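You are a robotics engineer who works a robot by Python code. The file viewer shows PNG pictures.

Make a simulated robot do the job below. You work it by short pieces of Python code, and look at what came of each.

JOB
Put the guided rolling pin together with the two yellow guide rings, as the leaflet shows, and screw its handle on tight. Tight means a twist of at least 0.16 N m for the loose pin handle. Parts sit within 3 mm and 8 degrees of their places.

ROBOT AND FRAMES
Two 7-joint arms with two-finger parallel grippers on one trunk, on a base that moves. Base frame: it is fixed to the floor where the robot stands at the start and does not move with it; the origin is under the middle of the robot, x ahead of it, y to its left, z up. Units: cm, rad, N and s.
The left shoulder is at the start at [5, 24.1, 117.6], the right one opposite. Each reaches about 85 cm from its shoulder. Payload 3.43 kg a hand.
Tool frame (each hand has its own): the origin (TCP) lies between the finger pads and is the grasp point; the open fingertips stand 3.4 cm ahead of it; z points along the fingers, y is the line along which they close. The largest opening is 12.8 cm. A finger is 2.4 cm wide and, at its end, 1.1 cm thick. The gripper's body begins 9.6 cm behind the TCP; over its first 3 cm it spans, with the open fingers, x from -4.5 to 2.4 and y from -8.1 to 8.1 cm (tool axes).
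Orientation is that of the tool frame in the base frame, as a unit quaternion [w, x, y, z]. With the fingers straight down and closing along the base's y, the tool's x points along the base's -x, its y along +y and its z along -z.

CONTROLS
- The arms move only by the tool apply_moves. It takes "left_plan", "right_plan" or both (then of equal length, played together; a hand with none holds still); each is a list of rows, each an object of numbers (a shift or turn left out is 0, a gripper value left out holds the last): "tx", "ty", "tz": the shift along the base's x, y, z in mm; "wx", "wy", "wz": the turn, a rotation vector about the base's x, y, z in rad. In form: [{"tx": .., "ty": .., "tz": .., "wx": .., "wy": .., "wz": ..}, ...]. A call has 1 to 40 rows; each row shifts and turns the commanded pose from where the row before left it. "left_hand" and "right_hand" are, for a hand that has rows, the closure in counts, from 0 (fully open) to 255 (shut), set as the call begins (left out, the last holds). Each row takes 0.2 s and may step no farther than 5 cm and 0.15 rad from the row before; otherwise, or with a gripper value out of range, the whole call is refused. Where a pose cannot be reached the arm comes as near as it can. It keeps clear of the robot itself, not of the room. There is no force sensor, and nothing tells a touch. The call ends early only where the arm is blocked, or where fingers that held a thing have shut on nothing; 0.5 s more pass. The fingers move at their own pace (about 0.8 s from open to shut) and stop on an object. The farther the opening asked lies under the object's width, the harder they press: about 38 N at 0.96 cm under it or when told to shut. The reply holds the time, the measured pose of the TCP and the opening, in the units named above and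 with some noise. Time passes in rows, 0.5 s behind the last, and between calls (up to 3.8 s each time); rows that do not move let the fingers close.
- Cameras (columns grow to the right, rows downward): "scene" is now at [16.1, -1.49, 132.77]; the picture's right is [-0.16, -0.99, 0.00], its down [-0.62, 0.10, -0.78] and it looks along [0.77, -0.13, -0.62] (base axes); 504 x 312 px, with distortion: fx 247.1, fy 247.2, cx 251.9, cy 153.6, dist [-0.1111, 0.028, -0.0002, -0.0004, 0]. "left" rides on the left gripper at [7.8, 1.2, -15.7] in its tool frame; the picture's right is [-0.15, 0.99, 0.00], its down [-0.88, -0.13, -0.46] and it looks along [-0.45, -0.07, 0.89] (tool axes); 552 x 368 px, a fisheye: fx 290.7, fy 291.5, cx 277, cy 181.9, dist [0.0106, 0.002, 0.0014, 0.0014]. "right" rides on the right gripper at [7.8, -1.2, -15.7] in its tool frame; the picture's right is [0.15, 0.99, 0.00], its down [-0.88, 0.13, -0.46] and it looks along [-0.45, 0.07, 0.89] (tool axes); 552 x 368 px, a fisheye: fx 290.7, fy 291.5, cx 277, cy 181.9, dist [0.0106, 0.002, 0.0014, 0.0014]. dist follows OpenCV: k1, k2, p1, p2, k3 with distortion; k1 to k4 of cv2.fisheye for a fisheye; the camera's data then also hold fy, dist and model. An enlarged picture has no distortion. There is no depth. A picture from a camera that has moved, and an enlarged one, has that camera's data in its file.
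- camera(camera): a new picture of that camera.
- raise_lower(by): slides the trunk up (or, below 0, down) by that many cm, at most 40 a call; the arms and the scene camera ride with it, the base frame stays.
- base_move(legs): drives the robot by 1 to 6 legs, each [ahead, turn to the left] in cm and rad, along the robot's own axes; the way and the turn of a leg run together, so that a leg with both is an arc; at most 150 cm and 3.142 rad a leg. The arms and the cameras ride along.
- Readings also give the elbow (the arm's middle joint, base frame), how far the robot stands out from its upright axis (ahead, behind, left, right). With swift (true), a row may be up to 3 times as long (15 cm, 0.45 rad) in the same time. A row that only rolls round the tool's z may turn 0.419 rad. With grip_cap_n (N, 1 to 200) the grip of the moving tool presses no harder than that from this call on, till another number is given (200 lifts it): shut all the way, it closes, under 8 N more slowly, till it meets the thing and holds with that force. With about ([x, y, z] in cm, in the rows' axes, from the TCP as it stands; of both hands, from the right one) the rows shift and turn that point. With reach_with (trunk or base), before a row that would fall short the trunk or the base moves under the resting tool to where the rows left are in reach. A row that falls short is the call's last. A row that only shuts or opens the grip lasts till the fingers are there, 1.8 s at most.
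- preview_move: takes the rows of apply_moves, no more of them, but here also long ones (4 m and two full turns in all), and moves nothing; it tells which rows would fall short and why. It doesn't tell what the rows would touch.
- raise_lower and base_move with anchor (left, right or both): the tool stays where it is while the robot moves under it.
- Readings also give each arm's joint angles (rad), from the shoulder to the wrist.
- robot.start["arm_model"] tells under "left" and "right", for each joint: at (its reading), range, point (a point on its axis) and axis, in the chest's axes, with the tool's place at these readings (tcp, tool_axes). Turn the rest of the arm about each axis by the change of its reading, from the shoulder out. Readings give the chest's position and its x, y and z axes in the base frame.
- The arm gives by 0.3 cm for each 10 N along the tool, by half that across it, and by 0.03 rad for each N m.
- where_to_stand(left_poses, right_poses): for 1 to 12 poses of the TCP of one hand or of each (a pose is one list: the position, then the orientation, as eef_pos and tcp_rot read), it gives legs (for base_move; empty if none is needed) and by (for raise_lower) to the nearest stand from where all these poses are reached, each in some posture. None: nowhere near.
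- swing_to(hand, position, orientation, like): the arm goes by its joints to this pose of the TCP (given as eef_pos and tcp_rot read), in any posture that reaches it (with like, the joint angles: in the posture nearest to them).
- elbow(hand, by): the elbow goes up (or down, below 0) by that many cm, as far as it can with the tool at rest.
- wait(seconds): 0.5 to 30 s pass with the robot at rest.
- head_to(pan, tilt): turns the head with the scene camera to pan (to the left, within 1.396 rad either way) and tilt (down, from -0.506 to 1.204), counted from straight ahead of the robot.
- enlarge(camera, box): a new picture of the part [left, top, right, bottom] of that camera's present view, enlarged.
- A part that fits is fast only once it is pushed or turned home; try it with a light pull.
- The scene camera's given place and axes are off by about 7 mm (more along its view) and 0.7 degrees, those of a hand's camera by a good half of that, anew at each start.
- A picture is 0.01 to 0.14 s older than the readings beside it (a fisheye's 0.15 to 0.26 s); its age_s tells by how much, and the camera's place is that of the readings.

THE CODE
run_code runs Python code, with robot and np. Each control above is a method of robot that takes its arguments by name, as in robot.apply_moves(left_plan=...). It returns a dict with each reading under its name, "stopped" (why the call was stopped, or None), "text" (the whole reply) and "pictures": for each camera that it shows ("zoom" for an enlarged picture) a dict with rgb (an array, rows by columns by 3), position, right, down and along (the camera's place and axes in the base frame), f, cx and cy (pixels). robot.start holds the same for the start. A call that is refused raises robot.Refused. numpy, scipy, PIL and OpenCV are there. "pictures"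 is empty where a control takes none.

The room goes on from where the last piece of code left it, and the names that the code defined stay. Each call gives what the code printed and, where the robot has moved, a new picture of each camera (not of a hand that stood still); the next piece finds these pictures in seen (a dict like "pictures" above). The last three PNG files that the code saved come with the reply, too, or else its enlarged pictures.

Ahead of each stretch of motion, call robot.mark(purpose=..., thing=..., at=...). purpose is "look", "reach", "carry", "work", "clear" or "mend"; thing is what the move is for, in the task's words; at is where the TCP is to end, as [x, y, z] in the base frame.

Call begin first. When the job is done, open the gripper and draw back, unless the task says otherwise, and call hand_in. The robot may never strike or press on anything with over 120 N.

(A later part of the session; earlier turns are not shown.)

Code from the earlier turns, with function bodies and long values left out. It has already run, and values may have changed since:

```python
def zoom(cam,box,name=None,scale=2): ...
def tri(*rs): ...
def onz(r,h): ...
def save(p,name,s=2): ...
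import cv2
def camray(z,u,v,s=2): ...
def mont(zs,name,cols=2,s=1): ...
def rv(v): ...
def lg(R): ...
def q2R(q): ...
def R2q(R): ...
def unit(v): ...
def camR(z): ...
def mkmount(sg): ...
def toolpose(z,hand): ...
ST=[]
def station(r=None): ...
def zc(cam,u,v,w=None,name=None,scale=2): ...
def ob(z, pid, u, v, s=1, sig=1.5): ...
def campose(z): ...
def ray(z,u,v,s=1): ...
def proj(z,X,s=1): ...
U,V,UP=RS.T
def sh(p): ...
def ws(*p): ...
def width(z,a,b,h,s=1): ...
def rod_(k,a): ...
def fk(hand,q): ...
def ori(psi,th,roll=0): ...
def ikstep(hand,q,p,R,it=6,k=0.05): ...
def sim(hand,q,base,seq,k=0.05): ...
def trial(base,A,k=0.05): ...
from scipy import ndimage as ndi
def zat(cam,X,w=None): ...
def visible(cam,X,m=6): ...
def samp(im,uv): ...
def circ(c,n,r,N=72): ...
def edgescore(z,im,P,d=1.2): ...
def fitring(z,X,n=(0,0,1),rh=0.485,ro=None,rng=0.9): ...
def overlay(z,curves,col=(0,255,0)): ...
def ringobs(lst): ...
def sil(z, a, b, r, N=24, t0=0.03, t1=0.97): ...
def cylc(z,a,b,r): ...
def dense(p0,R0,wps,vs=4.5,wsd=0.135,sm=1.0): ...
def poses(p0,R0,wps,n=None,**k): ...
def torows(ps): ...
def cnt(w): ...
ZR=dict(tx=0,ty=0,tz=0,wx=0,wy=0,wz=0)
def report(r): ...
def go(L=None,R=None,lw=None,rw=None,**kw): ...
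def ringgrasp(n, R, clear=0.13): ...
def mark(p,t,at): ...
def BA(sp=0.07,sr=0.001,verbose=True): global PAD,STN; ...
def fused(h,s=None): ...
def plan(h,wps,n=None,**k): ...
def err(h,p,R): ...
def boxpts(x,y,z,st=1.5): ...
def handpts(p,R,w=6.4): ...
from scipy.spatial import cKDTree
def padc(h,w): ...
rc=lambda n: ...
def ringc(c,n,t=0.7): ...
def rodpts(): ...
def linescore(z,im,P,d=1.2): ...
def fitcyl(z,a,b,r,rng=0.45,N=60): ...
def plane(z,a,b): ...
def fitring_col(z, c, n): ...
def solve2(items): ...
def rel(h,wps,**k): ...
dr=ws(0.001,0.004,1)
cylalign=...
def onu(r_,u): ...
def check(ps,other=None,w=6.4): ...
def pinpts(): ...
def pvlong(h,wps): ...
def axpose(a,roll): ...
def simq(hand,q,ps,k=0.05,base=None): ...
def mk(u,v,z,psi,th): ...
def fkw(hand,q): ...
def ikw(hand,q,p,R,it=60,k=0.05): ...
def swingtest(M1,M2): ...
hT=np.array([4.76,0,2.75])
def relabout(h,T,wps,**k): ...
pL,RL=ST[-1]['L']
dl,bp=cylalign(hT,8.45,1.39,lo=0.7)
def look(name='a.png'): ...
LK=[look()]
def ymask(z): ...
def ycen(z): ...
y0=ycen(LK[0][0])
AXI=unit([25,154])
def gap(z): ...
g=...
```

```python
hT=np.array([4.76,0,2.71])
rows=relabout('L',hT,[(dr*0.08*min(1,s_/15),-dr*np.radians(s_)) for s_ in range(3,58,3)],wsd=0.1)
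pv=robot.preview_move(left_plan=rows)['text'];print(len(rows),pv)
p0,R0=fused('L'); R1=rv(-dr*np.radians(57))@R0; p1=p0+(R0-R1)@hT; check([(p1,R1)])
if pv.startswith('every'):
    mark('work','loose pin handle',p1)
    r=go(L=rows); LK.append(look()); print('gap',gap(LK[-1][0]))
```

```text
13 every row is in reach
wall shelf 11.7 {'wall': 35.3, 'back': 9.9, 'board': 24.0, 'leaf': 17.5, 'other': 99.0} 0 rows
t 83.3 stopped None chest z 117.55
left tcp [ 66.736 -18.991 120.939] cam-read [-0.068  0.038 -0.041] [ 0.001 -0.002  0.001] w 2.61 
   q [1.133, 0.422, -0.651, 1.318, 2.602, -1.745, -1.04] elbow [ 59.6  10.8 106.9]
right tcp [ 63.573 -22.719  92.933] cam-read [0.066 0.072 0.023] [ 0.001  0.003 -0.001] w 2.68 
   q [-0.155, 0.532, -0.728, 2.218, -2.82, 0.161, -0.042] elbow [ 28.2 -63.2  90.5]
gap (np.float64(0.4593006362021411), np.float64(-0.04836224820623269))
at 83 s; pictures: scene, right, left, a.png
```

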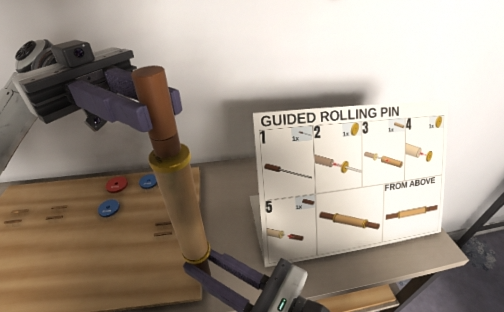

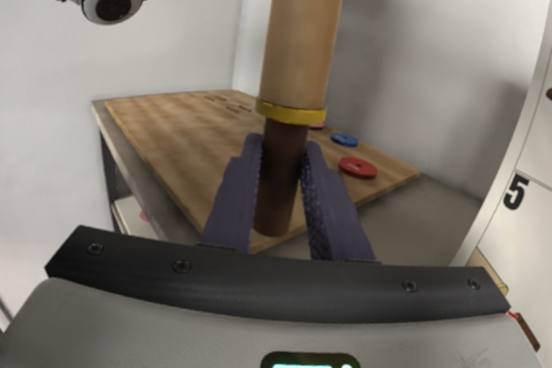

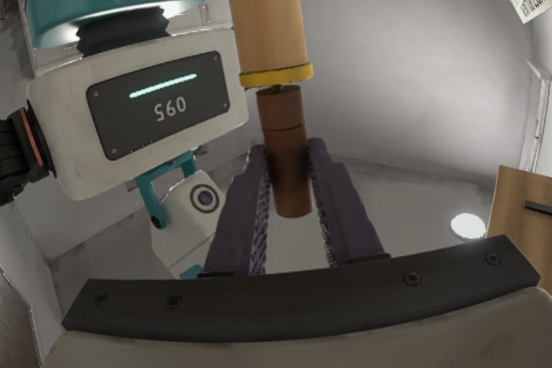

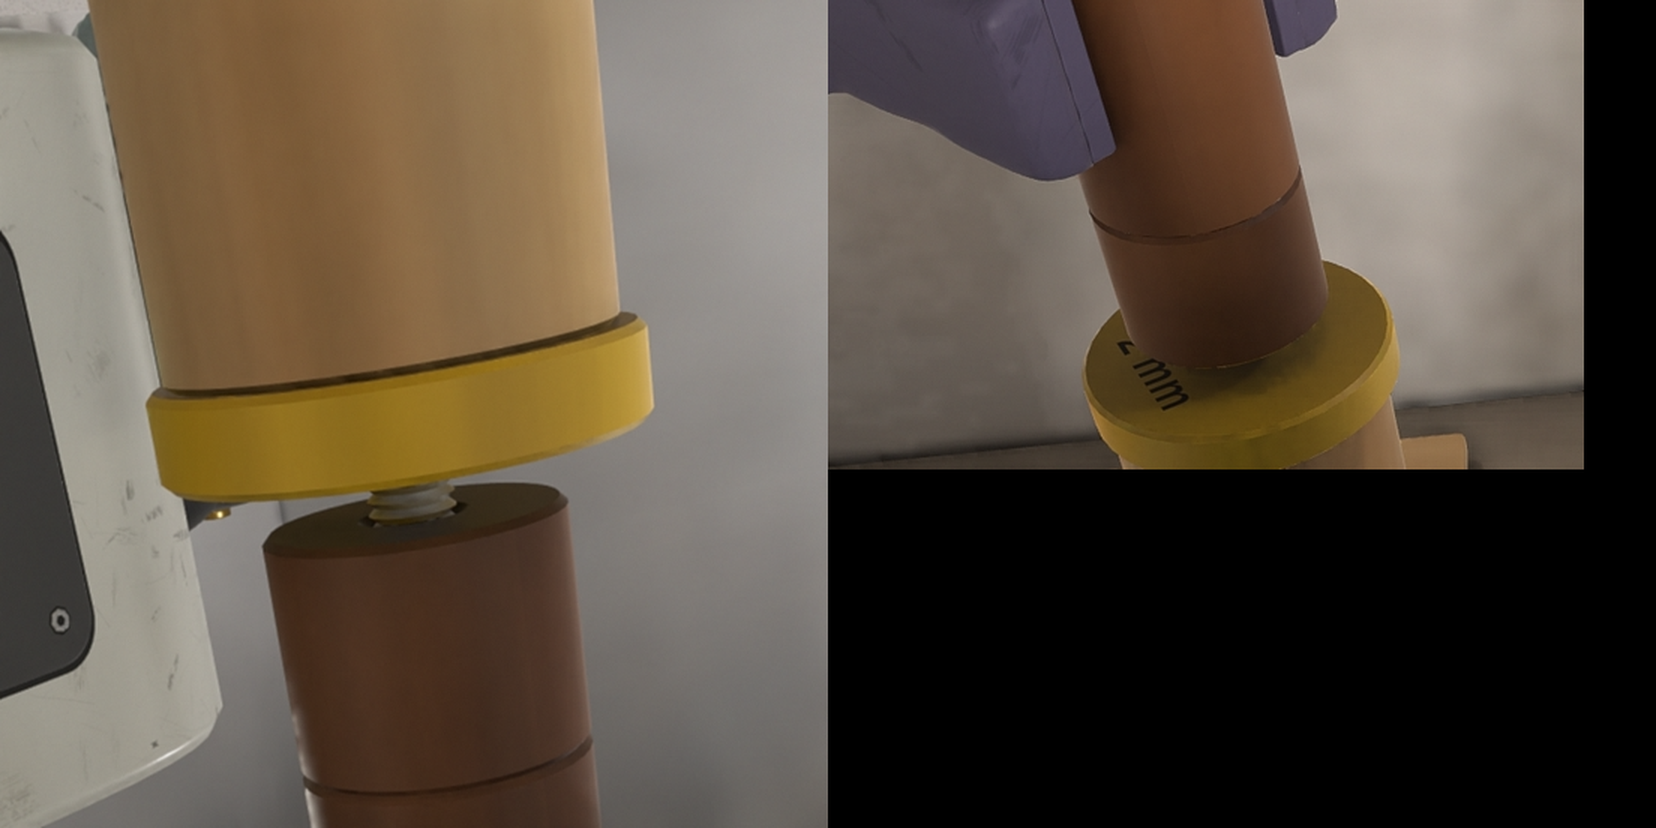

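```python
def ss(t,a,b): t=np.clip((t-a)/(b-a),0,1); return t*t*(3-2*t)
def regrip(N=16,tilt=25,side=-0.08,dpsi=43):
    pR,RR=fused('R'); pL,RL=fused('L'); G=pR+RR@[0,0,2.3]
    a1=unit(ws(side,np.sin(np.radians(tilt)),np.cos(np.radians(tilt)))); w=np.cross(dr,a1); w=unit(w)*np.arcsin(np.linalg.norm(w))
    c0=pL+RL@[0,0,2.71]+dr*0.2; PL=[];PR=[]
    for t in np.linspace(0,1,N+1):
        W=rv(w*ss(t,0.05,1))
        Rl=rv(dr*np.radians(dpsi)*ss(t,0,0.7))@RL@rv([0,np.pi/2*ss(t,0.05,1),0])
        pl=c0-dr*0.2*(1-ss(t,0,.3))-dr*0.7*ss(t,0.5,1)-Rl@[0,0,2.71]
        PL.append((G+W@(pl-G),W@Rl)); PR.append((G+W@(pR-G),W@RR))
    return PL,PR,a1
PL,PR,a1=regrip()
print(sh(PL[-1][0]),sh(PL[-1][1][:,2]),sh(a1))
print(max(np.linalg.norm([x['wx'],x['wy'],x['wz']]) for x in torows(PL)))
check(PL,None,6.4);check(PR,None,2.7)
Q,E,EL=simq('left',r['left_joint angles'],PL); print(np.c_[Q,E,EL].round(2)[1::2])
Q2,E,EL=simq('right',r['right_joint angles'],PR); print(np.c_[Q2,E,EL].round(2)[1::2])
check([(PL[-1][0],PL[-1][1]@rv([0,0,x])) for x in np.arange(0,6.3,0.3)])
print(robot.preview_move(left_plan=torows(PL),right_plan=torows(PR))['text'])
```

```text
[ 62.476  -8.304 120.298] [ 0.081 -0.43  -0.899] [-0.08   0.421  0.903]
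0.14761572612699503
wall shelf 3.8 {'wall': 26.5, 'back': 9.9, 'board': 23.8, 'leaf': 17.5, 'other': 99.0} 16 rows
wall shelf 35.9 {'wall': 59.3, 'back': 32.6, 'board': 3.1, 'leaf': 4.2, 'other': 99.0} 16 rows
[[  1.11   0.46  -0.62   1.39   2.57  -1.69  -1.01   0.    58.56  11.81 106.33]
 [  1.09   0.59  -0.56   1.56   2.48  -1.58  -0.95   0.    56.79  15.46 106.95]
 [  1.12   0.77  -0.52   1.77   2.37  -1.48  -0.8    0.    54.15  19.93 109.06]
 [  1.22   0.92  -0.53   1.92   2.25  -1.47  -0.59   0.    51.85  23.13 112.43]
 [  1.39   0.96  -0.59   1.98   2.17  -1.57  -0.38   0.    51.47  23.92 115.75]
 [  1.53   0.93  -0.68   1.97   2.12  -1.73  -0.29   0.    52.44  23.18 118.26]
 [  1.62   0.9   -0.75   1.97   2.09  -1.83  -0.26   0.    53.1   22.49 119.98]
 [  1.66   0.89  -0.79   1.97   2.08  -1.85  -0.25   0.    53.15  22.34 120.8 ]]
[[ -0.16   0.52  -0.71   2.22  -2.75   0.17  -0.12   0.    28.27 -62.99  90.16]
 [ -0.17   0.51  -0.69   2.24  -2.71   0.23  -0.2    0.    27.94 -62.53  89.96]
 [ -0.19   0.48  -0.66   2.27  -2.7    0.33  -0.28   0.    27.54 -61.75  89.64]
 [ -0.2    0.44  -0.63   2.31  -2.71   0.44  -0.35   0.    27.17 -60.65  89.21]
 [ -0.21   0.39  -0.61   2.34  -2.74   0.56  -0.41   0.    26.91 -59.36  88.73]
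 [ -0.21   0.34  -0.6    2.37  -2.78   0.67  -0.47   0.    26.74 -58.01  88.3 ]
 [ -0.22   0.3   -0.59   2.39  -2.8    0.74  -0.52   0.    26.54 -56.8   87.97]
 [ -0.23   0.27  -0.58   2.4   -2.8    0.78  -0.56   0.    26.19 -55.91  87.8 ]]
wall shelf 4.9 {'wall': 29.4, 'back': 27.0, 'board': 39.5, 'leaf': 26.9, 'other': 99.0} 20 rows
every row is in reach
at 83 s; pictures: scene
```

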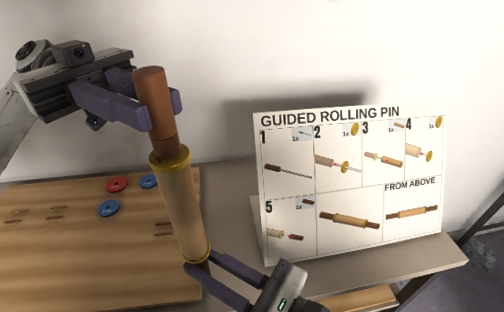

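```python
for tilt,side in [(25,-0.08),(32,-0.04),(38,-0.02),(44,0)]:
    PL,PR,a1=regrip(16,tilt,side)
    Q,E,EL=simq('left',r['left_joint angles'],PL);Q2,E2,EL2=simq('right',r['right_joint angles'],PR)
    print(tilt,Q[-1].round(2),EL[-1].round(0),Q2[-1].round(2),E2.max().round(2))
    check(PL,None,6.4); check([(PL[-1][0],PL[-1][1]@rv([0,0,x])) for x in np.arange(0,6.3,0.3)])
    zz=PL[-1][1][:,2]; _,_,P=fkw('left',Q[-1]); fa=cKDTree(P[4]+np.linspace(-0.3,0.75,30)[:,None]*(P[5]-P[4]))
    cam=boxpts((5.5,10.5),(-1.5,3.7),(-20,-15))
    print('camera to forearm axis',min(fa.query(PL[-1][0]+cam@(PL[-1][1]@rv([0,0,x])).T)[0].min() for x in np.arange(0,6.3,0.1)))
    rr_=lambda x:dict(zip(['wx','wy','wz'],map(float,zz*x)))
    a_=Q[-1][6]+2.85
    print(robot.preview_move(left_plan=torows(PL)+[rr_(a_),rr_(-2.85),rr_(-2.85)],right_plan=torows(PR)+[ZR]*3)['text'])
```

```text
25 [ 1.66  0.89 -0.79  1.97  2.08 -1.85 -0.25] [ 53.  22. 121.] [-0.23  0.27 -0.58  2.4  -2.8   0.78 -0.56] 0.0
wall shelf 3.8 {'wall': 26.5, 'back': 9.9, 'board': 23.8, 'leaf': 17.5, 'other': 99.0} 16 rows
wall shelf 4.9 {'wall': 29.4, 'back': 27.0, 'board': 39.5, 'leaf': 26.9, 'other': 99.0} 20 rows
camera to forearm axis 0.3969514810009936
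every row is in reach
32 [ 1.46  1.02 -0.67  1.94  2.11 -1.81 -0.41] [ 50.  25. 117.] [-0.21  0.14 -0.57  2.44 -2.86  1.03 -0.62] 2.2
wall shelf 4.4 {'wall': 23.7, 'back': 9.9, 'board': 23.8, 'leaf': 17.5, 'other': 99.0} 16 rows
wall shelf 3.2 {'wall': 24.6, 'back': 25.2, 'board': 36.4, 'leaf': 28.3, 'other': 99.0} 20 rows
camera to forearm axis 0.9448902063833875
every row is in reach
38 [ 1.27  1.12 -0.55  1.92  2.15 -1.76 -0.56] [ 47.  27. 115.] [-0.17  0.06 -0.61  2.47 -2.86  1.21 -0.64] 7.55
wall shelf 5.1 {'wall': 20.6, 'back': 9.9, 'board': 23.8, 'leaf': 17.5, 'other': 99.0} 16 rows
wall shelf 3.4 {'wall': 21.0, 'back': 24.3, 'board': 33.2, 'leaf': 29.8, 'other': 99.0} 20 rows
camera to forearm axis 1.5051099230205236
right hand would fall short: row 13, 14, 15, 16, 17, 18, 19 (row 13: the arm would meet the robot's body; short by 0.1 cm and 0.07 rad; another posture of the arm reaches the last pose; with reach_with the robot looks for a place from which the rows are in reach)
44 [ 1.05  1.21 -0.44  1.88  2.21 -1.7  -0.73] [ 44.  28. 113.] [ 0.07  0.21 -0.78  2.48 -2.86  1.37 -0.37] 11.72
wall shelf 6.0 {'wall': 16.9, 'back': 9.9, 'board': 23.8, 'leaf': 17.5, 'other': 99.0} 16 rows
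wall shelf 4.6 {'wall': 16.9, 'back': 23.4, 'board': 29.7, 'leaf': 31.2, 'other': 99.0} 20 rows
camera to forearm axis 2.1624639592130745
right hand would fall short: row 11, 12, 13, 14, 15, 16, 17, 18, 19 (row 11: joint 5 at its end (1 is at the shoulder); short by 0.1 cm and 0.052 rad; another posture of the arm reaches the last pose; with reach_with the robot looks for a place from which the rows are in reach)
at 83 s; pictures: scene
```

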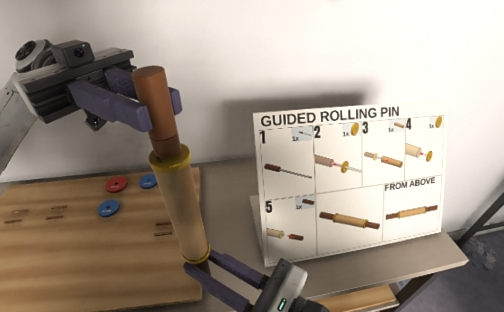

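```python
mark('reach','loose pin handle, from its end',ws(62.5,-8.3,120.3))
r=go(L=[ZR],lw=6.4)
LK.append(look('b.png'))
PL,PR,a1=regrip(16,25,-0.08)
pv=robot.preview_move(left_plan=torows(PL),right_plan=torows(PR))['text'];print(pv)
if pv.startswith('every'):
    r=go(L=torows(PL),R=torows(PR)); err('L',*PL[-1]);err('R',*PR[-1])
```

```text
t 84.4 stopped None chest z 117.55
left tcp [ 66.722 -19.046 120.696] cam-read [-0.073  0.107 -0.054] [0.001 0.003 0.001] w 6.45 
   q [1.131, 0.422, -0.653, 1.319, 2.594, -1.749, -1.044] elbow [ 59.2  10.7 106.7]
right tcp [ 63.345 -22.7    92.963] cam-read [-0.232  0.099 -0.117] [-0.001 -0.001 -0.001] w 2.68 
   q [-0.152, 0.532, -0.728, 2.218, -2.819, 0.157, -0.042] elbow [ 28.6 -63.5  90.4]
every row is in reach
t 88.0 stopped None chest z 117.53
left tcp [ 62.439  -8.659 120.082] cam-read [ 0.01  -0.09   0.012] [-0.002 -0.002  0.001] w 6.45 
   q [1.719, 0.911, -0.878, 1.965, 2.103, -1.808, -0.274] elbow [ 52.2  22.9 121.8]
right tcp [ 63.318 -22.616  93.672] cam-read [-0.11   0.026  0.012] [ 0.004 -0.001  0.001] w 2.68 
   q [-0.26, 0.22, -0.539, 2.402, -2.758, 0.806, -0.651] elbow [ 25.2 -54.4  87.7]
err L [-0.081 -0.061 -0.069] [-0.004 -0.001 -0.005]
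err R [-0.069 -0.028  0.026] [-0.005  0.002  0.003]
at 88 s; pictures: scene, right, left, b.png
```

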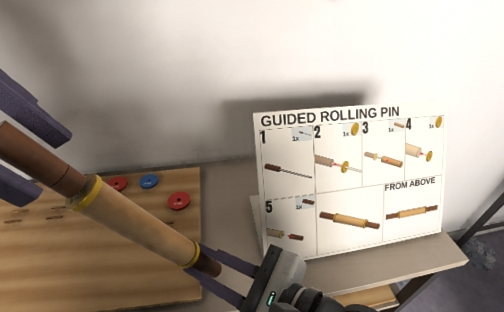

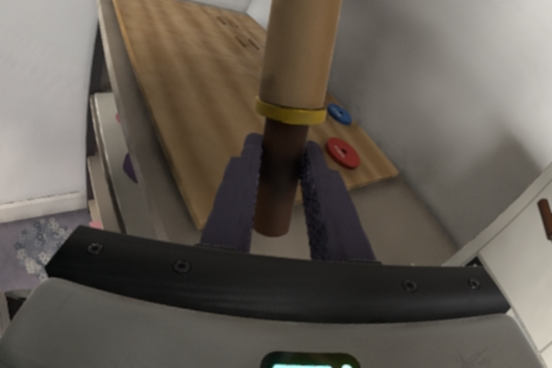

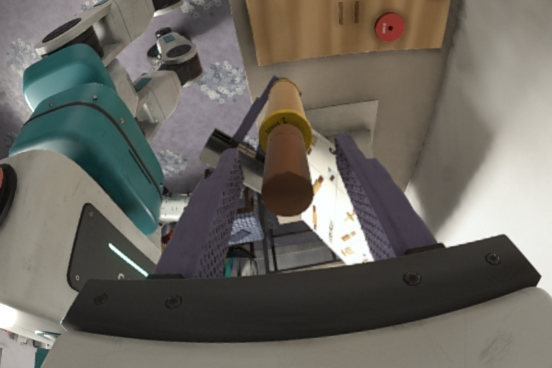

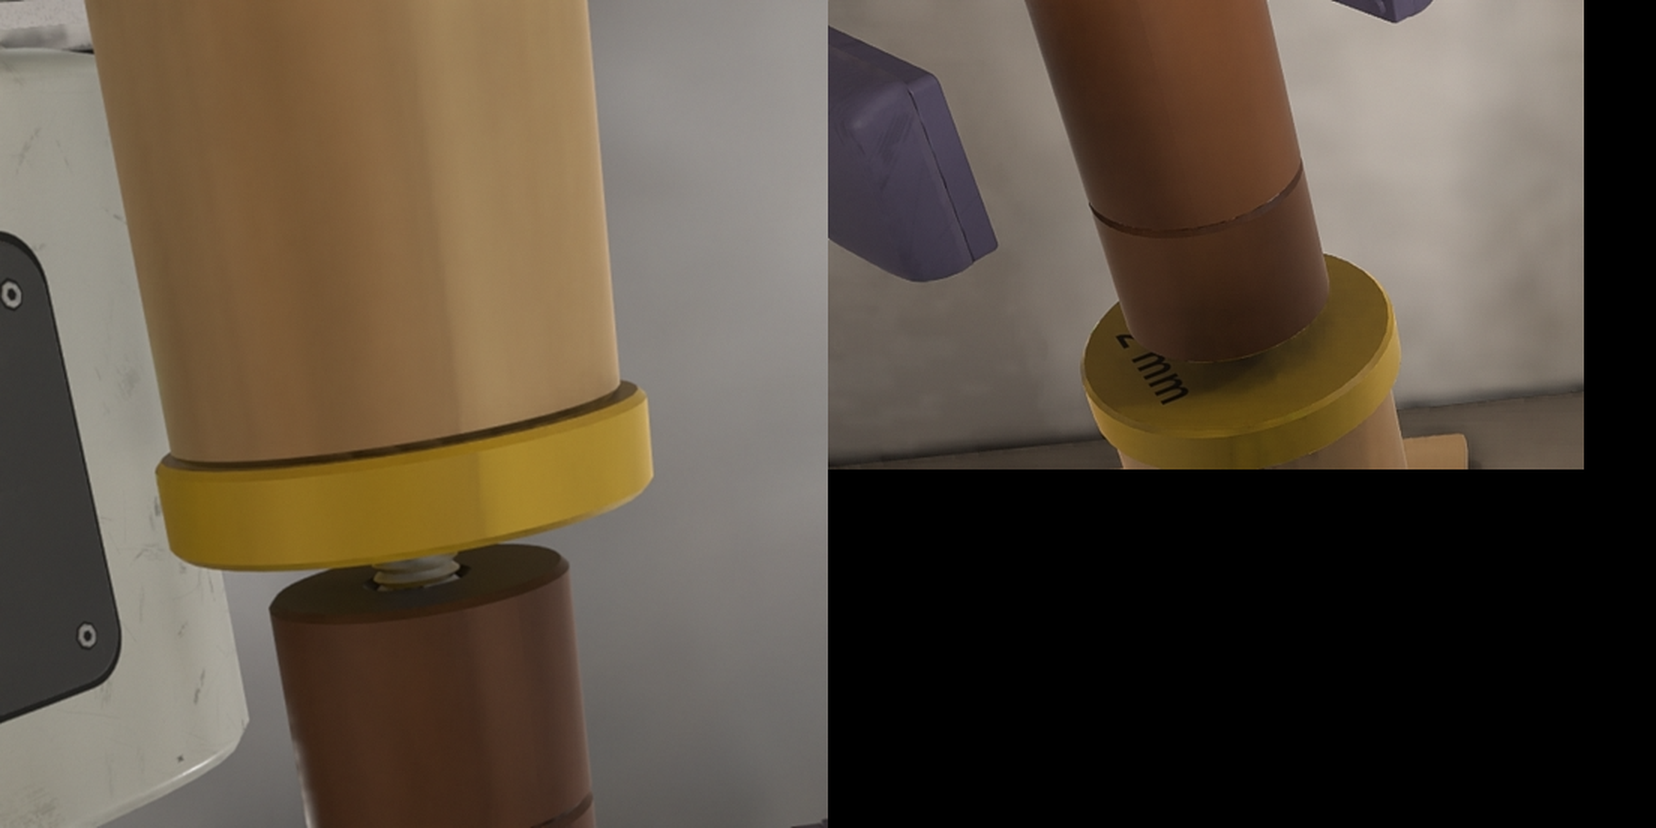

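```python
r=robot.elbow(hand='left',by=17); station(r); report(r)
mark('look','loose pin handle',fused('L')[0])
r=robot.head_to(pan=0.42,tilt=0.675); station(r); report(r)
def axview(w,name='a.png'):
    pL,RL=ST[-1]['L']; zt_=RL[:,2]
    a=zat('left',pL+zt_*3,150); d=zat('scene',pL+zt_*3,200)
    cv=lambda z:cylc(z,pL-zt_*1.65,pL+zt_*6.8,1.39)+padc('L',w)
    mont([overlay(a,cv(a)),overlay(d,cv(d))],name,s=1.5); return a,d
a,d=axview(6.45)
```

```text
t 90.3 stopped None chest z 117.61
left tcp [ 62.471  -8.551 120.12 ] cam-read [-0.145 -0.002  0.07 ] [ 0.    -0.003  0.001] w 6.45 
   q [2.936, 0.841, -2.423, 1.969, 2.648, -1.255, -0.827] elbow [ 38.7  21.6 138.4]
right tcp [ 63.367 -22.626  93.687] cam-read [-0.105  0.026 -0.003] [ 0.003 -0.001  0.   ] w 2.68 
   q [-0.258, 0.222, -0.539, 2.396, -2.754, 0.801, -0.653] elbow [ 25.2 -54.5  87.7]
t 91.7 stopped None chest z 117.61
left tcp [ 62.489  -8.524 120.075] cam-read [-0.152  0.001  0.065] [ 0.001 -0.001 -0.002] w 6.45 
   q [2.932, 0.843, -2.419, 1.97, 2.646, -1.257, -0.824] elbow [ 38.8  21.6 138.4]
right tcp [ 63.445 -22.618  93.627] cam-read [ 0.063  0.077 -0.053] [-0.     0.001  0.002] w 2.68 
   q [-0.258, 0.222, -0.539, 2.396, -2.754, 0.801, -0.653] elbow [ 25.2 -54.5  87.7]
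at 92 s; pictures: scene, a.png
```

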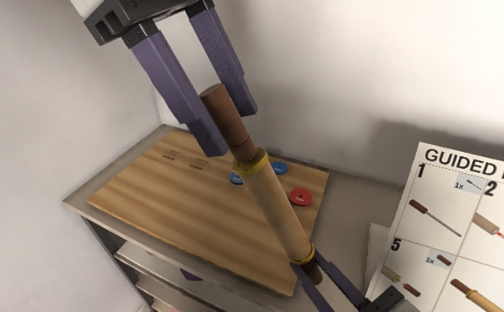

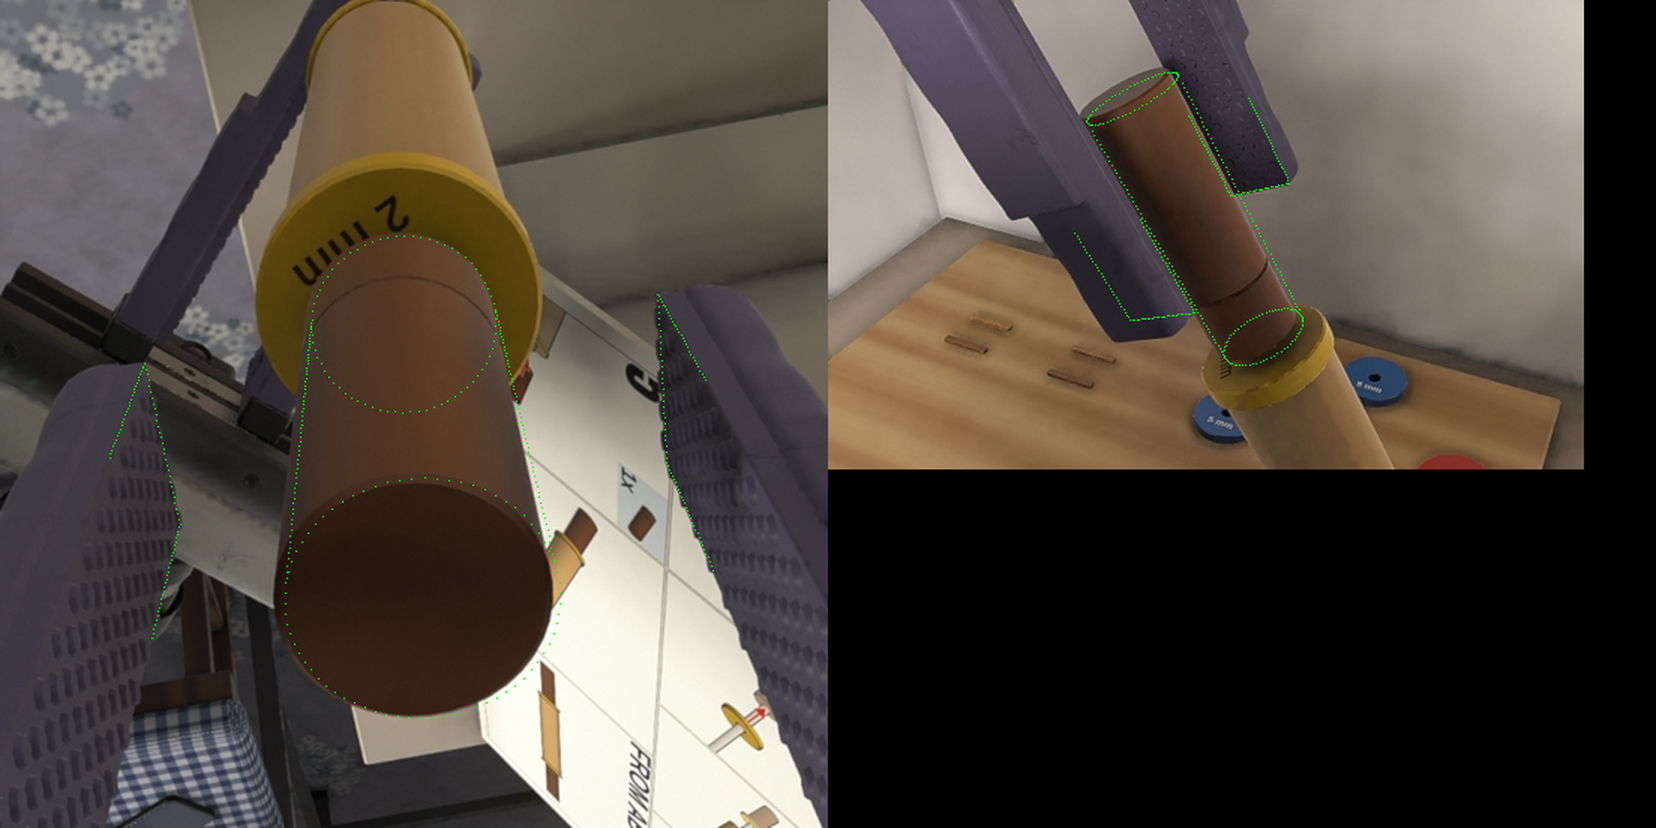

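```python
def axoff(a,d):
    pL,RL=ST[-1]['L']; zt_=RL[:,2]; M=[];B=[]
    for z in (a,d):
        A0,B0=pL-zt_*1.3,pL+zt_*5.5
        A1,B1,rr=fitcyl(z,A0,B0,1.39); N_,p=plane(z,A1,B1); M.append((RL.T@N_)[:2]); B.append([(p-A0)@N_,(p-B0)@N_])
    X=np.linalg.solve(np.array(M),np.array(B)); print('normals',M,'top',X[:,0],'low',X[:,1]); return X
X=axoff(a,d)
pL,RL=fused('L'); print('pin axis in left tool',RL.T@fused('R')[1][:,0])
def rollrows(ang,step=0.4):
    zz=fused('L')[1][:,2]; n=int(np.ceil(abs(ang)/step))
    return [dict(zip(['wx','wy','wz'],[round(float(x),5) for x in zz*ang/n]))]*n
print(robot.preview_move(left_plan=rollrows(2.05)+rollrows(-5.75)+rollrows(5.75))['text'])
REF=zc('right',430,120,92);REF2=zc('right',160,60,92);mont([REF,REF2],'a.png')
```

```text
cyl left off [-0.098 -0.066] r 1.417 score 15.7
  cyl scene off [0.083 0.166] r 1.349 score 14.7
normals [array([-0.084,  0.996]), array([ 0.749, -0.663])] top [ 0.026 -0.096] low [ 0.176 -0.051]
pin axis in left tool [-0.003 -0.002 -1.   ]
every row is in reach
at 92 s; pictures: scene, a.png
```

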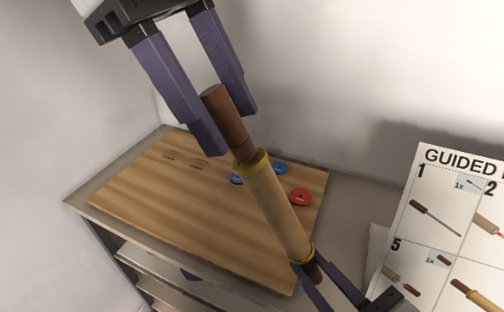

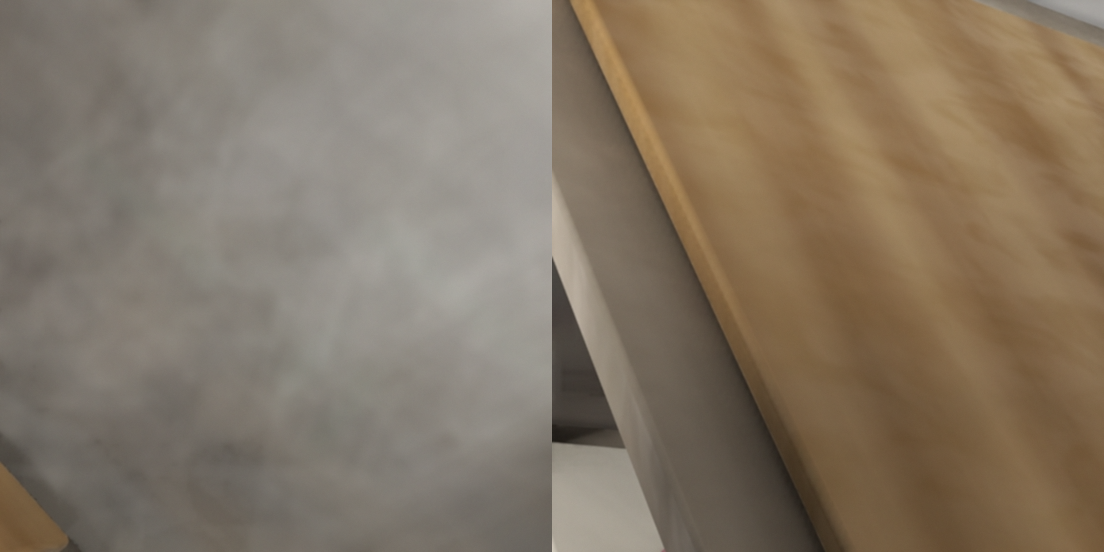

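```python
GP=[(375,150),(205,40),(50,210),(505,200),(120,140)]
def gauge(): return [zc('right',u,v,92) for u,v in GP]
G0=gauge()
def gshift(G,G0=G0):
    out=[]
    for a_,b_ in zip(G0,G):
        A=cv2.GaussianBlur(cv2.cvtColor(a_['rgb'],cv2.COLOR_RGB2GRAY).astype(np.float32),(0,0),2);B=cv2.GaussianBlur(cv2.cvtColor(b_['rgb'],cv2.COLOR_RGB2GRAY).astype(np.float32),(0,0),2)
        res=cv2.matchTemplate(B,A[60:-60,60:-60],cv2.TM_CCOEFF_NORMED); _,_,_,(x,y)=cv2.minMaxLoc(res)
        W=np.array([[1,0,x-60],[0,1,y-60]],np.float32)
        try: _,W=cv2.findTransformECC(A,B,W,cv2.MOTION_TRANSLATION)
        except cv2.error: pass
        out.append(W[:,2])
    return np.array(out)
def gapview(): return zc('scene',248,158,84)
GV=[gapview()]
mark('work','loose pin handle, screw it on',fused('L')[0])
r=go(L=rel('L',[(RL@[0.09,-0.08,0],None)],sm=0)+[ZR]*4,lw=0,grip_cap_n=14)
print(gshift(gauge()).round(1).T)
r=go(L=rollrows(r['left_joint angles'][6]+2.9))
print(gshift(gauge()).round(1).T)
GV.append(gapview()); mont(GV,'b.png',s=1.5); a,d=axview(2.7)
```

```text
t 93.2 stopped None chest z 117.62
left tcp [ 62.423  -8.515 120.05 ] cam-read [-0.014 -0.216  0.09 ] [-0.001  0.003 -0.   ] w 4.58 
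   q [2.922, 0.859, -2.402, 1.972, 2.632, -1.264, -0.81] elbow [ 38.8  21.8 137.9]
right tcp [ 63.44  -22.621  93.62 ] cam-read [ 0.058  0.076 -0.06 ] [-0.     0.002  0.002] w 2.68 
   q [-0.258, 0.222, -0.539, 2.396, -2.754, 0.801, -0.653] elbow [ 25.2 -54.5  87.7]
[[-0.   0.  -0.  -0.2  0. ]
 [ 0.1  0.1 -0.   0.1 -0. ]]
t 96.2 stopped None chest z 117.58
left tcp [ 62.401  -8.451 120.028] cam-read [-0.022 -0.119  0.058] [0.002 0.001 0.001] w 2.7 
   q [2.356, 1.03, -1.676, 1.97, 2.33, -1.501, -2.594] elbow [ 45.3  24.8 129.9]
right tcp [ 63.421 -22.628  93.623] cam-read [ 0.058  0.073 -0.057] [0.    0.002 0.001] w 2.68 
   q [-0.258, 0.222, -0.538, 2.398, -2.752, 0.801, -0.651] elbow [ 25.2 -54.3  87.6]
[[-1.  -1.2 -0.3  0.3  0.1]
 [ 1.6  4.8  2.5 -2.5  4.8]]
at 96 s; pictures: scene, left, b.png, a.png
```

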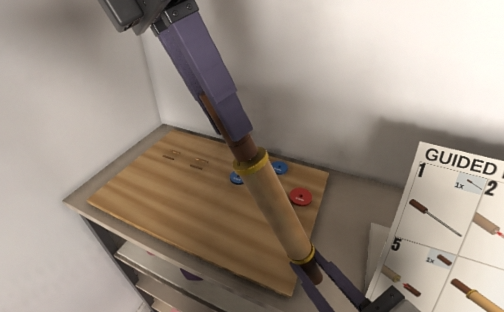

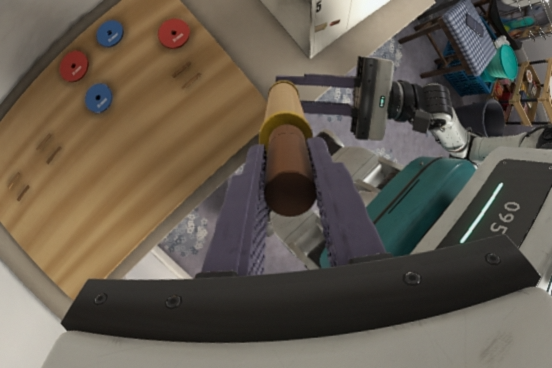

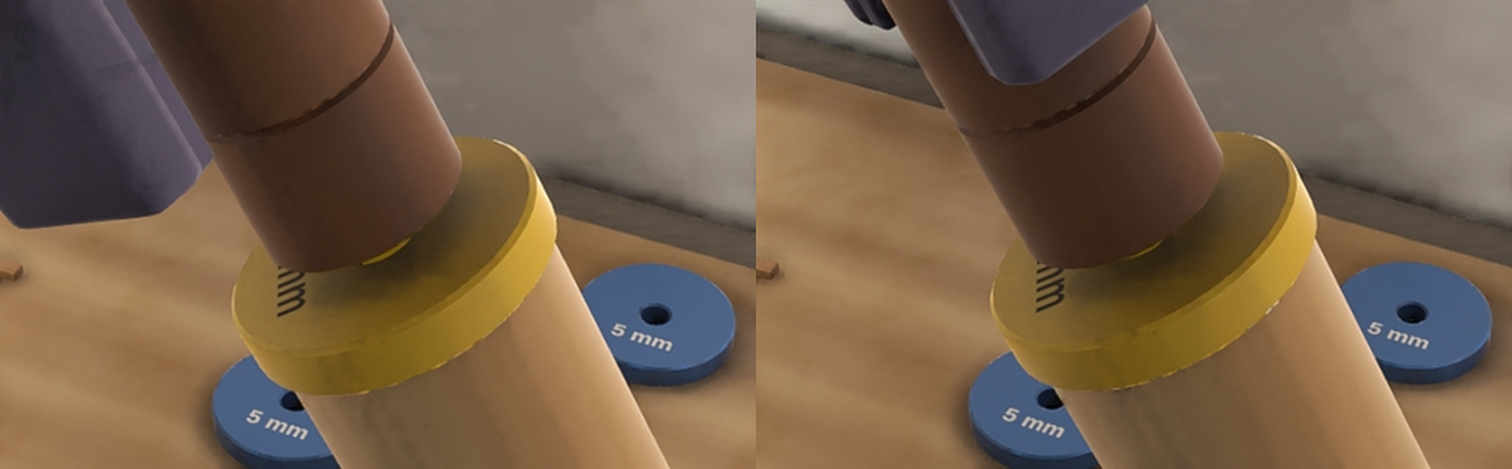

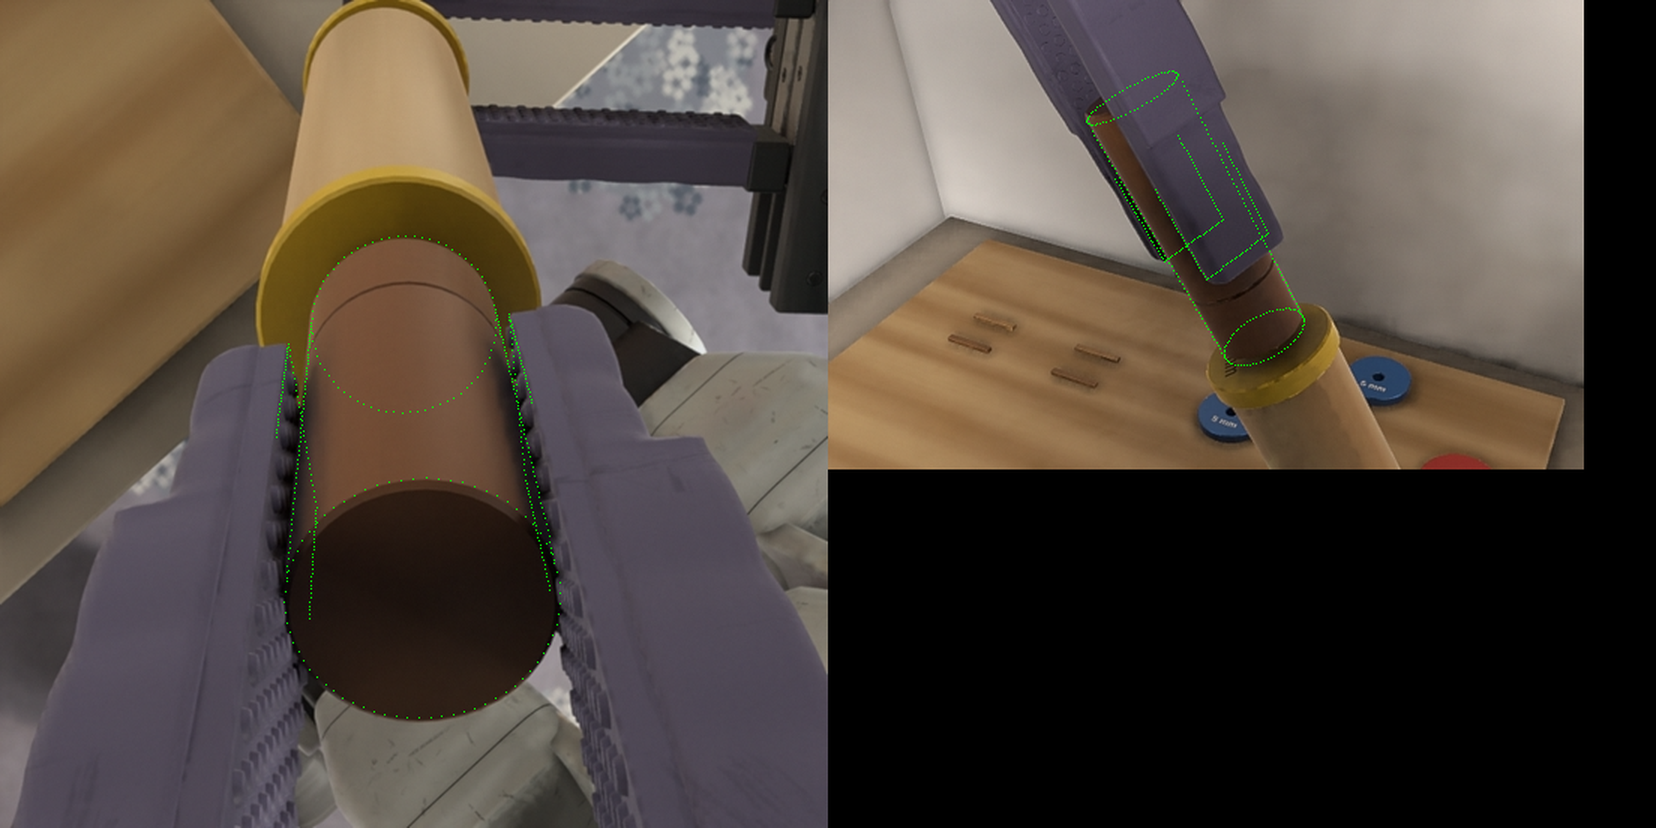

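```python
def gapm(z):
    rgb=ndi.gaussian_filter(z['rgb'].astype(float),(0.7,0.7,0)); dv=unit([0.47,0.883]); nv=np.array([dv[1],-dv[0]]); out=[]
    for o in np.arange(-20,21,2):
        t=np.arange(-50,130,0.25); P=np.array([252,165])+nv*o+t[:,None]*dv; c=samp(rgb,P)
        f1=c[:,1]/(c[:,0]+1); f2=c[:,2]/(c[:,1]+1)
        th1=(np.median(f1[(t>-45)&(t<-20)])+np.median(f1[(t>35)&(t<50)]))/2; i=np.argmax((f1>th1)&(t>-20))
        th2=(np.median(f2[(t>35)&(t<60)])+np.median(f2[t>105]))/2; j=np.argmax((f2>th2)&(t>55))
        out.append(t[j]-t[i])
    return np.median(out)/51.5
print([round(gapm(z),3) for z in GV])
def stroke(back,fwd,cap=14):
    global r
    r=go(L=[ZR],lw=4.0); g0=gauge(); print('open',gshift(g0).round(1).T)
    r=go(L=rollrows(-back))
    r=go(L=[ZR],lw=0,grip_cap_n=cap); print('closed',gshift(gauge(),g0).round(1).T)
    r=go(L=rollrows(fwd)); print('turned',gshift(gauge(),g0).round(1).T)
    GV.append(gapview()); print([round(gapm(z),3) for z in GV]); mont(GV[-2:],'b.png',s=1.5); axview(2.7)
    return g0
print(robot.preview_move(left_plan=rollrows(-5.6)+rollrows(5.6))['text'])
g0=stroke(5.6,5.6)
```

```text
[np.float64(1.641), np.float64(1.621)]
every row is in reach
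t 97.0 stopped None chest z 117.58
left tcp [ 62.369  -8.466 120.03 ] cam-read [-0.027 -0.127  0.06 ] [0.002 0.002 0.004] w 4.02 
   q [2.356, 1.03, -1.676, 1.972, 2.33, -1.501, -2.592] elbow [ 45.3  24.8 129.9]
right tcp [ 63.447 -22.613  93.629] cam-read [ 0.066  0.082 -0.061] [0.    0.001 0.   ] w 2.68 
   q [-0.257, 0.222, -0.539, 2.398, -2.754, 0.805, -0.651] elbow [ 25.2 -54.3  87.6]
open [[-0.2  0.1 -0.3  0.2 -0.6]
 [-0.8 -1.1 -0.5 -0.5 -1.3]]
t 100.2 stopped None chest z 117.66
left tcp [ 62.447  -8.443 119.827] cam-read [ 0.014 -0.171 -0.143] [-0.002 -0.001  0.001] w 4.02 
   q [2.639, 0.984, -2.028, 1.969, 2.45, -1.393, 2.889] elbow [ 42.4  24.4 133.5]
right tcp [ 63.443 -22.618  93.615] cam-read [ 0.061  0.068 -0.055] [0.001 0.002 0.003] w 2.68 
   q [-0.258, 0.222, -0.538, 2.396, -2.754, 0.801, -0.653] elbow [ 25.1 -54.6  88. ]
t 101.9 stopped None chest z 117.66
left tcp [ 62.542  -8.24  120.076] cam-read [0.151 0.016 0.126] [ 0.     0.    -0.004] w 2.74 
   q [2.637, 0.986, -2.025, 1.97, 2.447, -1.391, 2.883] elbow [ 42.4  24.4 133.5]
right tcp [ 63.445 -22.624  93.625] cam-read [ 0.062  0.072 -0.055] [-0.001  0.001 -0.002] w 2.68 
   q [-0.258, 0.222, -0.539, 2.396, -2.754, 0.801, -0.653] elbow [ 25.  -54.6  87.5]
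closed [[ 0.2  0.9  0.3 -0.9  1. ]
 [ 1.9  2.5  0.5  0.6  1.5]]
t 105.9 stopped None chest z 117.61
left tcp [ 62.44   -8.368 119.946] cam-read [-0.017 -0.157 -0.034] [ 0.001  0.    -0.   ] w 2.74 
   q [1.939, 0.998, -1.164, 1.976, 2.187, -1.676, -2.449] elbow [ 49.3  24.2 124.8]
right tcp [ 63.444 -22.681  93.698] cam-read [ 0.039 -0.133 -0.042] [-0.002  0.003  0.004] w 2.68 
   q [-0.257, 0.223, -0.539, 2.398, -2.751, 0.801, -0.653] elbow [ 25.  -54.6  87.5]
turned [[-0.4  0.8  0.6 -2.2  1.8]
 [ 4.8  6.1  1.6  3.   4.7]]
[np.float64(1.641), np.float64(1.621), np.float64(1.505)]
at 106 s; pictures: scene, b.png, a.png
```

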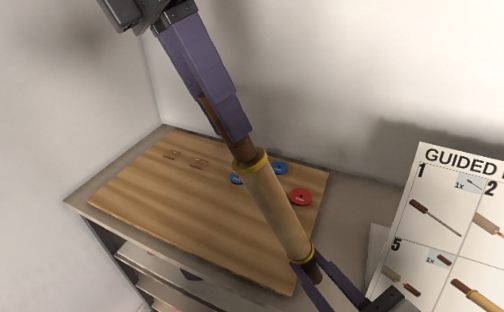

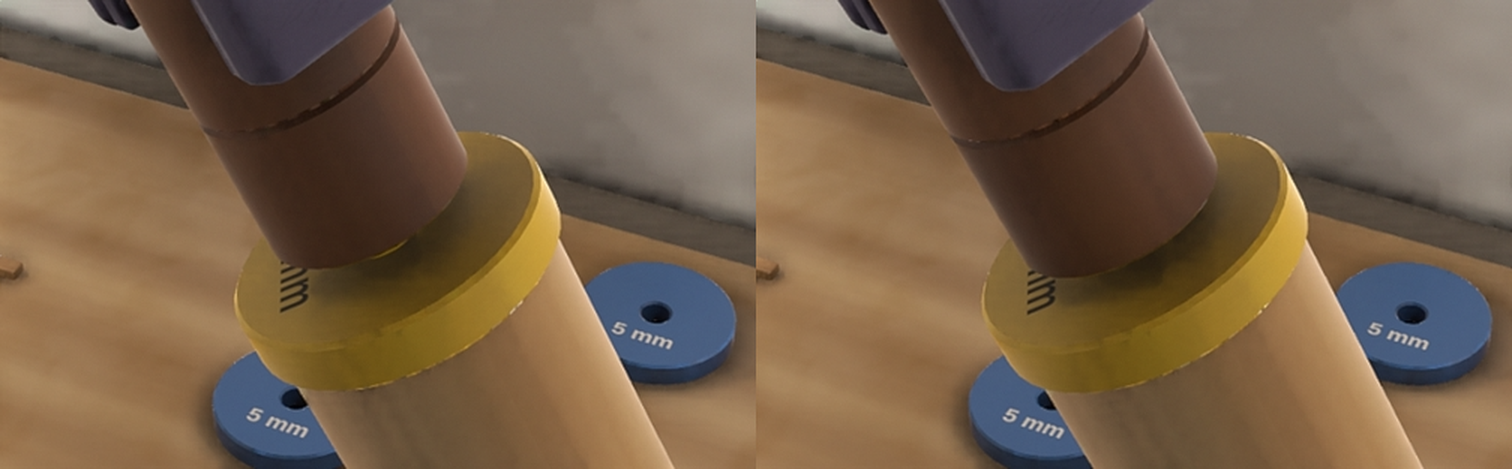

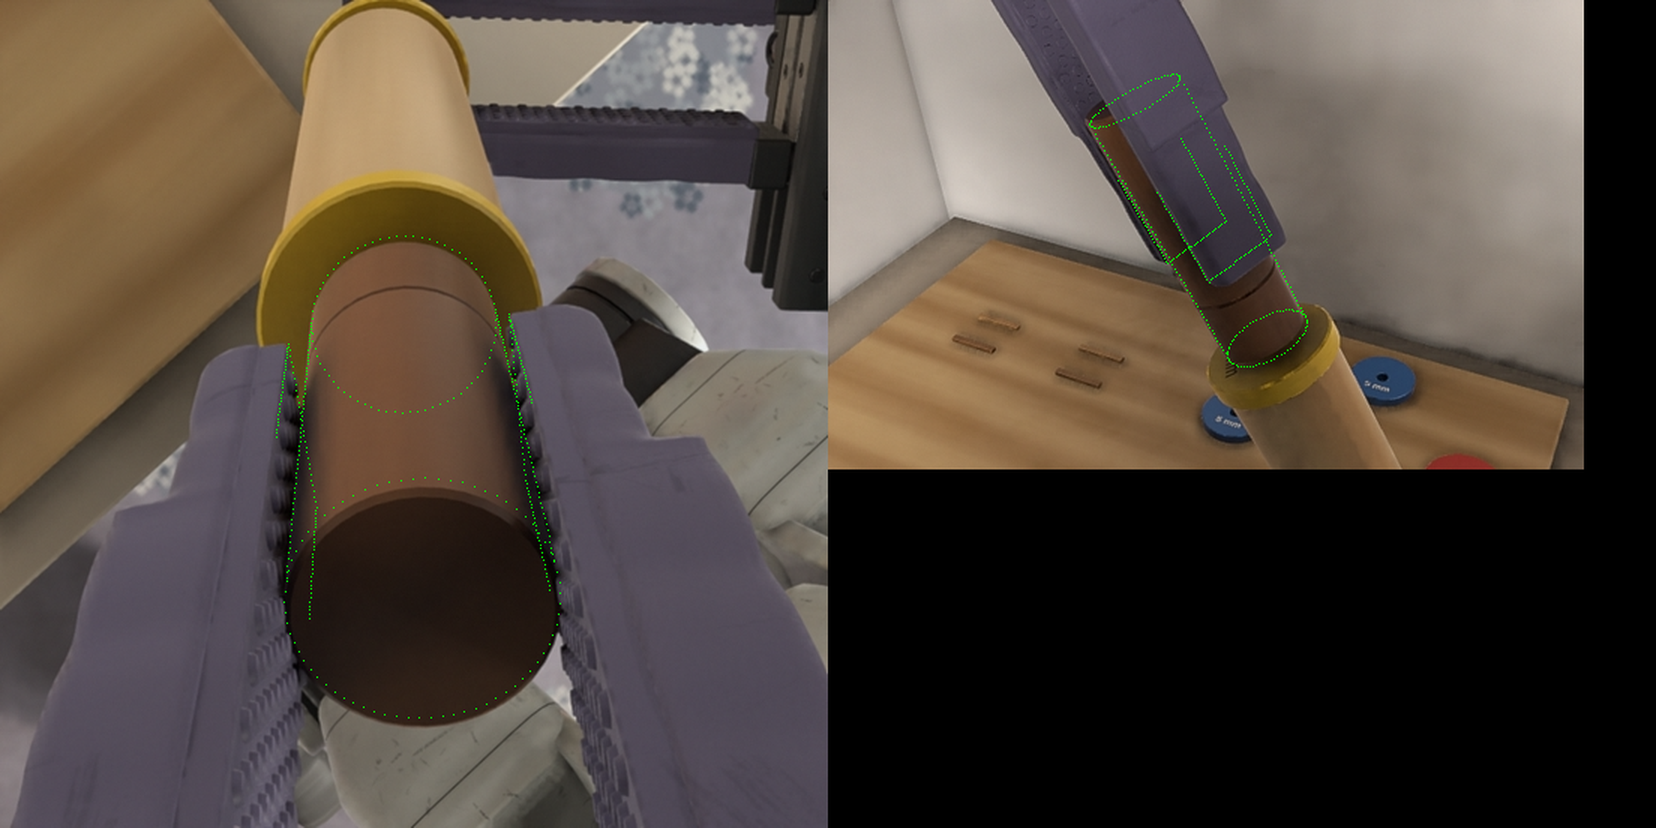

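```python
def topview():
    z=zc('left',290,192,92); a=z['rgb'].astype(float); g=ndi.gaussian_filter(a.sum(2),2); c=g[190:350,190:360]
    g=np.clip((g-c.mean())/(c.std()*2.5+1e-6)*110+128,0,255).astype(np.uint8); return {'rgb':g[...,None].repeat(3,2),'z':z}
def stroke(back,fwd,cap=14,adv=0.1):
    global r,g0,g1,tv0
    r=go(L=[ZR],lw=4.0); g0=gauge(); print('open',gshift(g0).round(1).T)
    r=go(L=rollrows(-back)+rel('L',[(fused('L')[1][:,2]*adv,None)],sm=0))
    r=go(L=[ZR],lw=0,grip_cap_n=cap); g1=gauge(); print('closed',gshift(g1,g0).round(1).T); tv0=topview()
    turn(fwd)
def turn(fwd,step=0.4,**kw):
    global r
    r=go(L=rollrows(fwd,step),**kw); print('turned',gshift(gauge(),g0).round(1).T)
    GV.append(gapview()); print([round(float(gapm(z)),3) for z in GV]); mont(GV[-2:]+[tv0,topview()],'b.png',s=1.2)
pv=robot.preview_move(left_plan=rollrows(-5.3)+rollrows(5.3))['text'];print(pv)
if pv.startswith('every'): stroke(5.3,5.3)
```

```text
every row is in reach
t 107.3 stopped None chest z 117.61
left tcp [ 62.463  -8.382 120.091] cam-read [ 0.003 -0.135  0.111] [-0.001  0.001 -0.001] w 4.02 
   q [1.937, 0.997, -1.164, 1.974, 2.189, -1.677, -2.445] elbow [ 49.6  24.3 125. ]
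right tcp [ 63.464 -22.621  93.552] cam-read [ 0.011  0.021 -0.028] [-0.001 -0.     0.001] w 2.68 
   q [-0.258, 0.222, -0.538, 2.398, -2.754, 0.803, -0.651] elbow [ 25.2 -54.4  87.6]
open [[ 0.1  0.2  0.1  0.3  0.2]
 [-0.3 -0.2 -0.1 -0.1 -0.3]]
t 110.5 stopped None chest z 117.64
left tcp [ 62.443  -8.473 119.869] cam-read [ 0.154  0.021 -0.021] [-0.001  0.001 -0.002] w 4.02 
   q [2.583, 1.002, -1.958, 1.976, 2.421, -1.407, 2.618] elbow [ 43.4  24.6 132.7]
right tcp [ 63.462 -22.623  93.539] cam-read [ 0.019  0.019 -0.031] [-0.002 -0.     0.001] w 2.68 
   q [-0.258, 0.222, -0.538, 2.396, -2.754, 0.803, -0.651] elbow [ 25.2 -54.4  87.6]
t 112.4 stopped None chest z 117.64
left tcp [ 62.458  -8.559 119.875] cam-read [ 0.171 -0.067  0.035] [-0.001  0.002 -0.004] w 2.73 
   q [2.581, 1.002, -1.955, 1.979, 2.417, -1.407, 2.623] elbow [ 43.4  24.6 132.7]
right tcp [ 63.466 -22.616  93.535] cam-read [ 0.024  0.015 -0.035] [ 0.001  0.    -0.   ] w 2.68 
   q [-0.257, 0.223, -0.539, 2.396, -2.751, 0.801, -0.653] elbow [ 25.3 -54.5  87.8]
closed [[ 0.5  1.5 -0.2 -0.2  0.5]
 [ 2.9  2.2 -0.   2.7  0.4]]
t 115.7 stopped None chest z 117.63
left tcp [ 62.43   -8.552 119.822] cam-read [-0.036 -0.164 -0.038] [0.    0.001 0.001] w 2.73 
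   q [1.93, 0.997, -1.159, 1.976, 2.183, -1.676, -2.449] elbow [ 49.5  24.2 124.9]
right tcp [ 63.433 -22.651  93.614] cam-read [ 0.014 -0.142 -0.126] [0.001 0.002 0.001] w 2.68 
   q [-0.258, 0.222, -0.539, 2.398, -2.754, 0.801, -0.653] elbow [ 25.  -54.4  87.5]
turned [[-0.6  0.7 -1.1 -0.4 -0.2]
 [ 3.9  5.1  1.4  0.7  2.8]]
[1.641, 1.621, 1.505, 1.408]
at 116 s; pictures: scene, b.png
```

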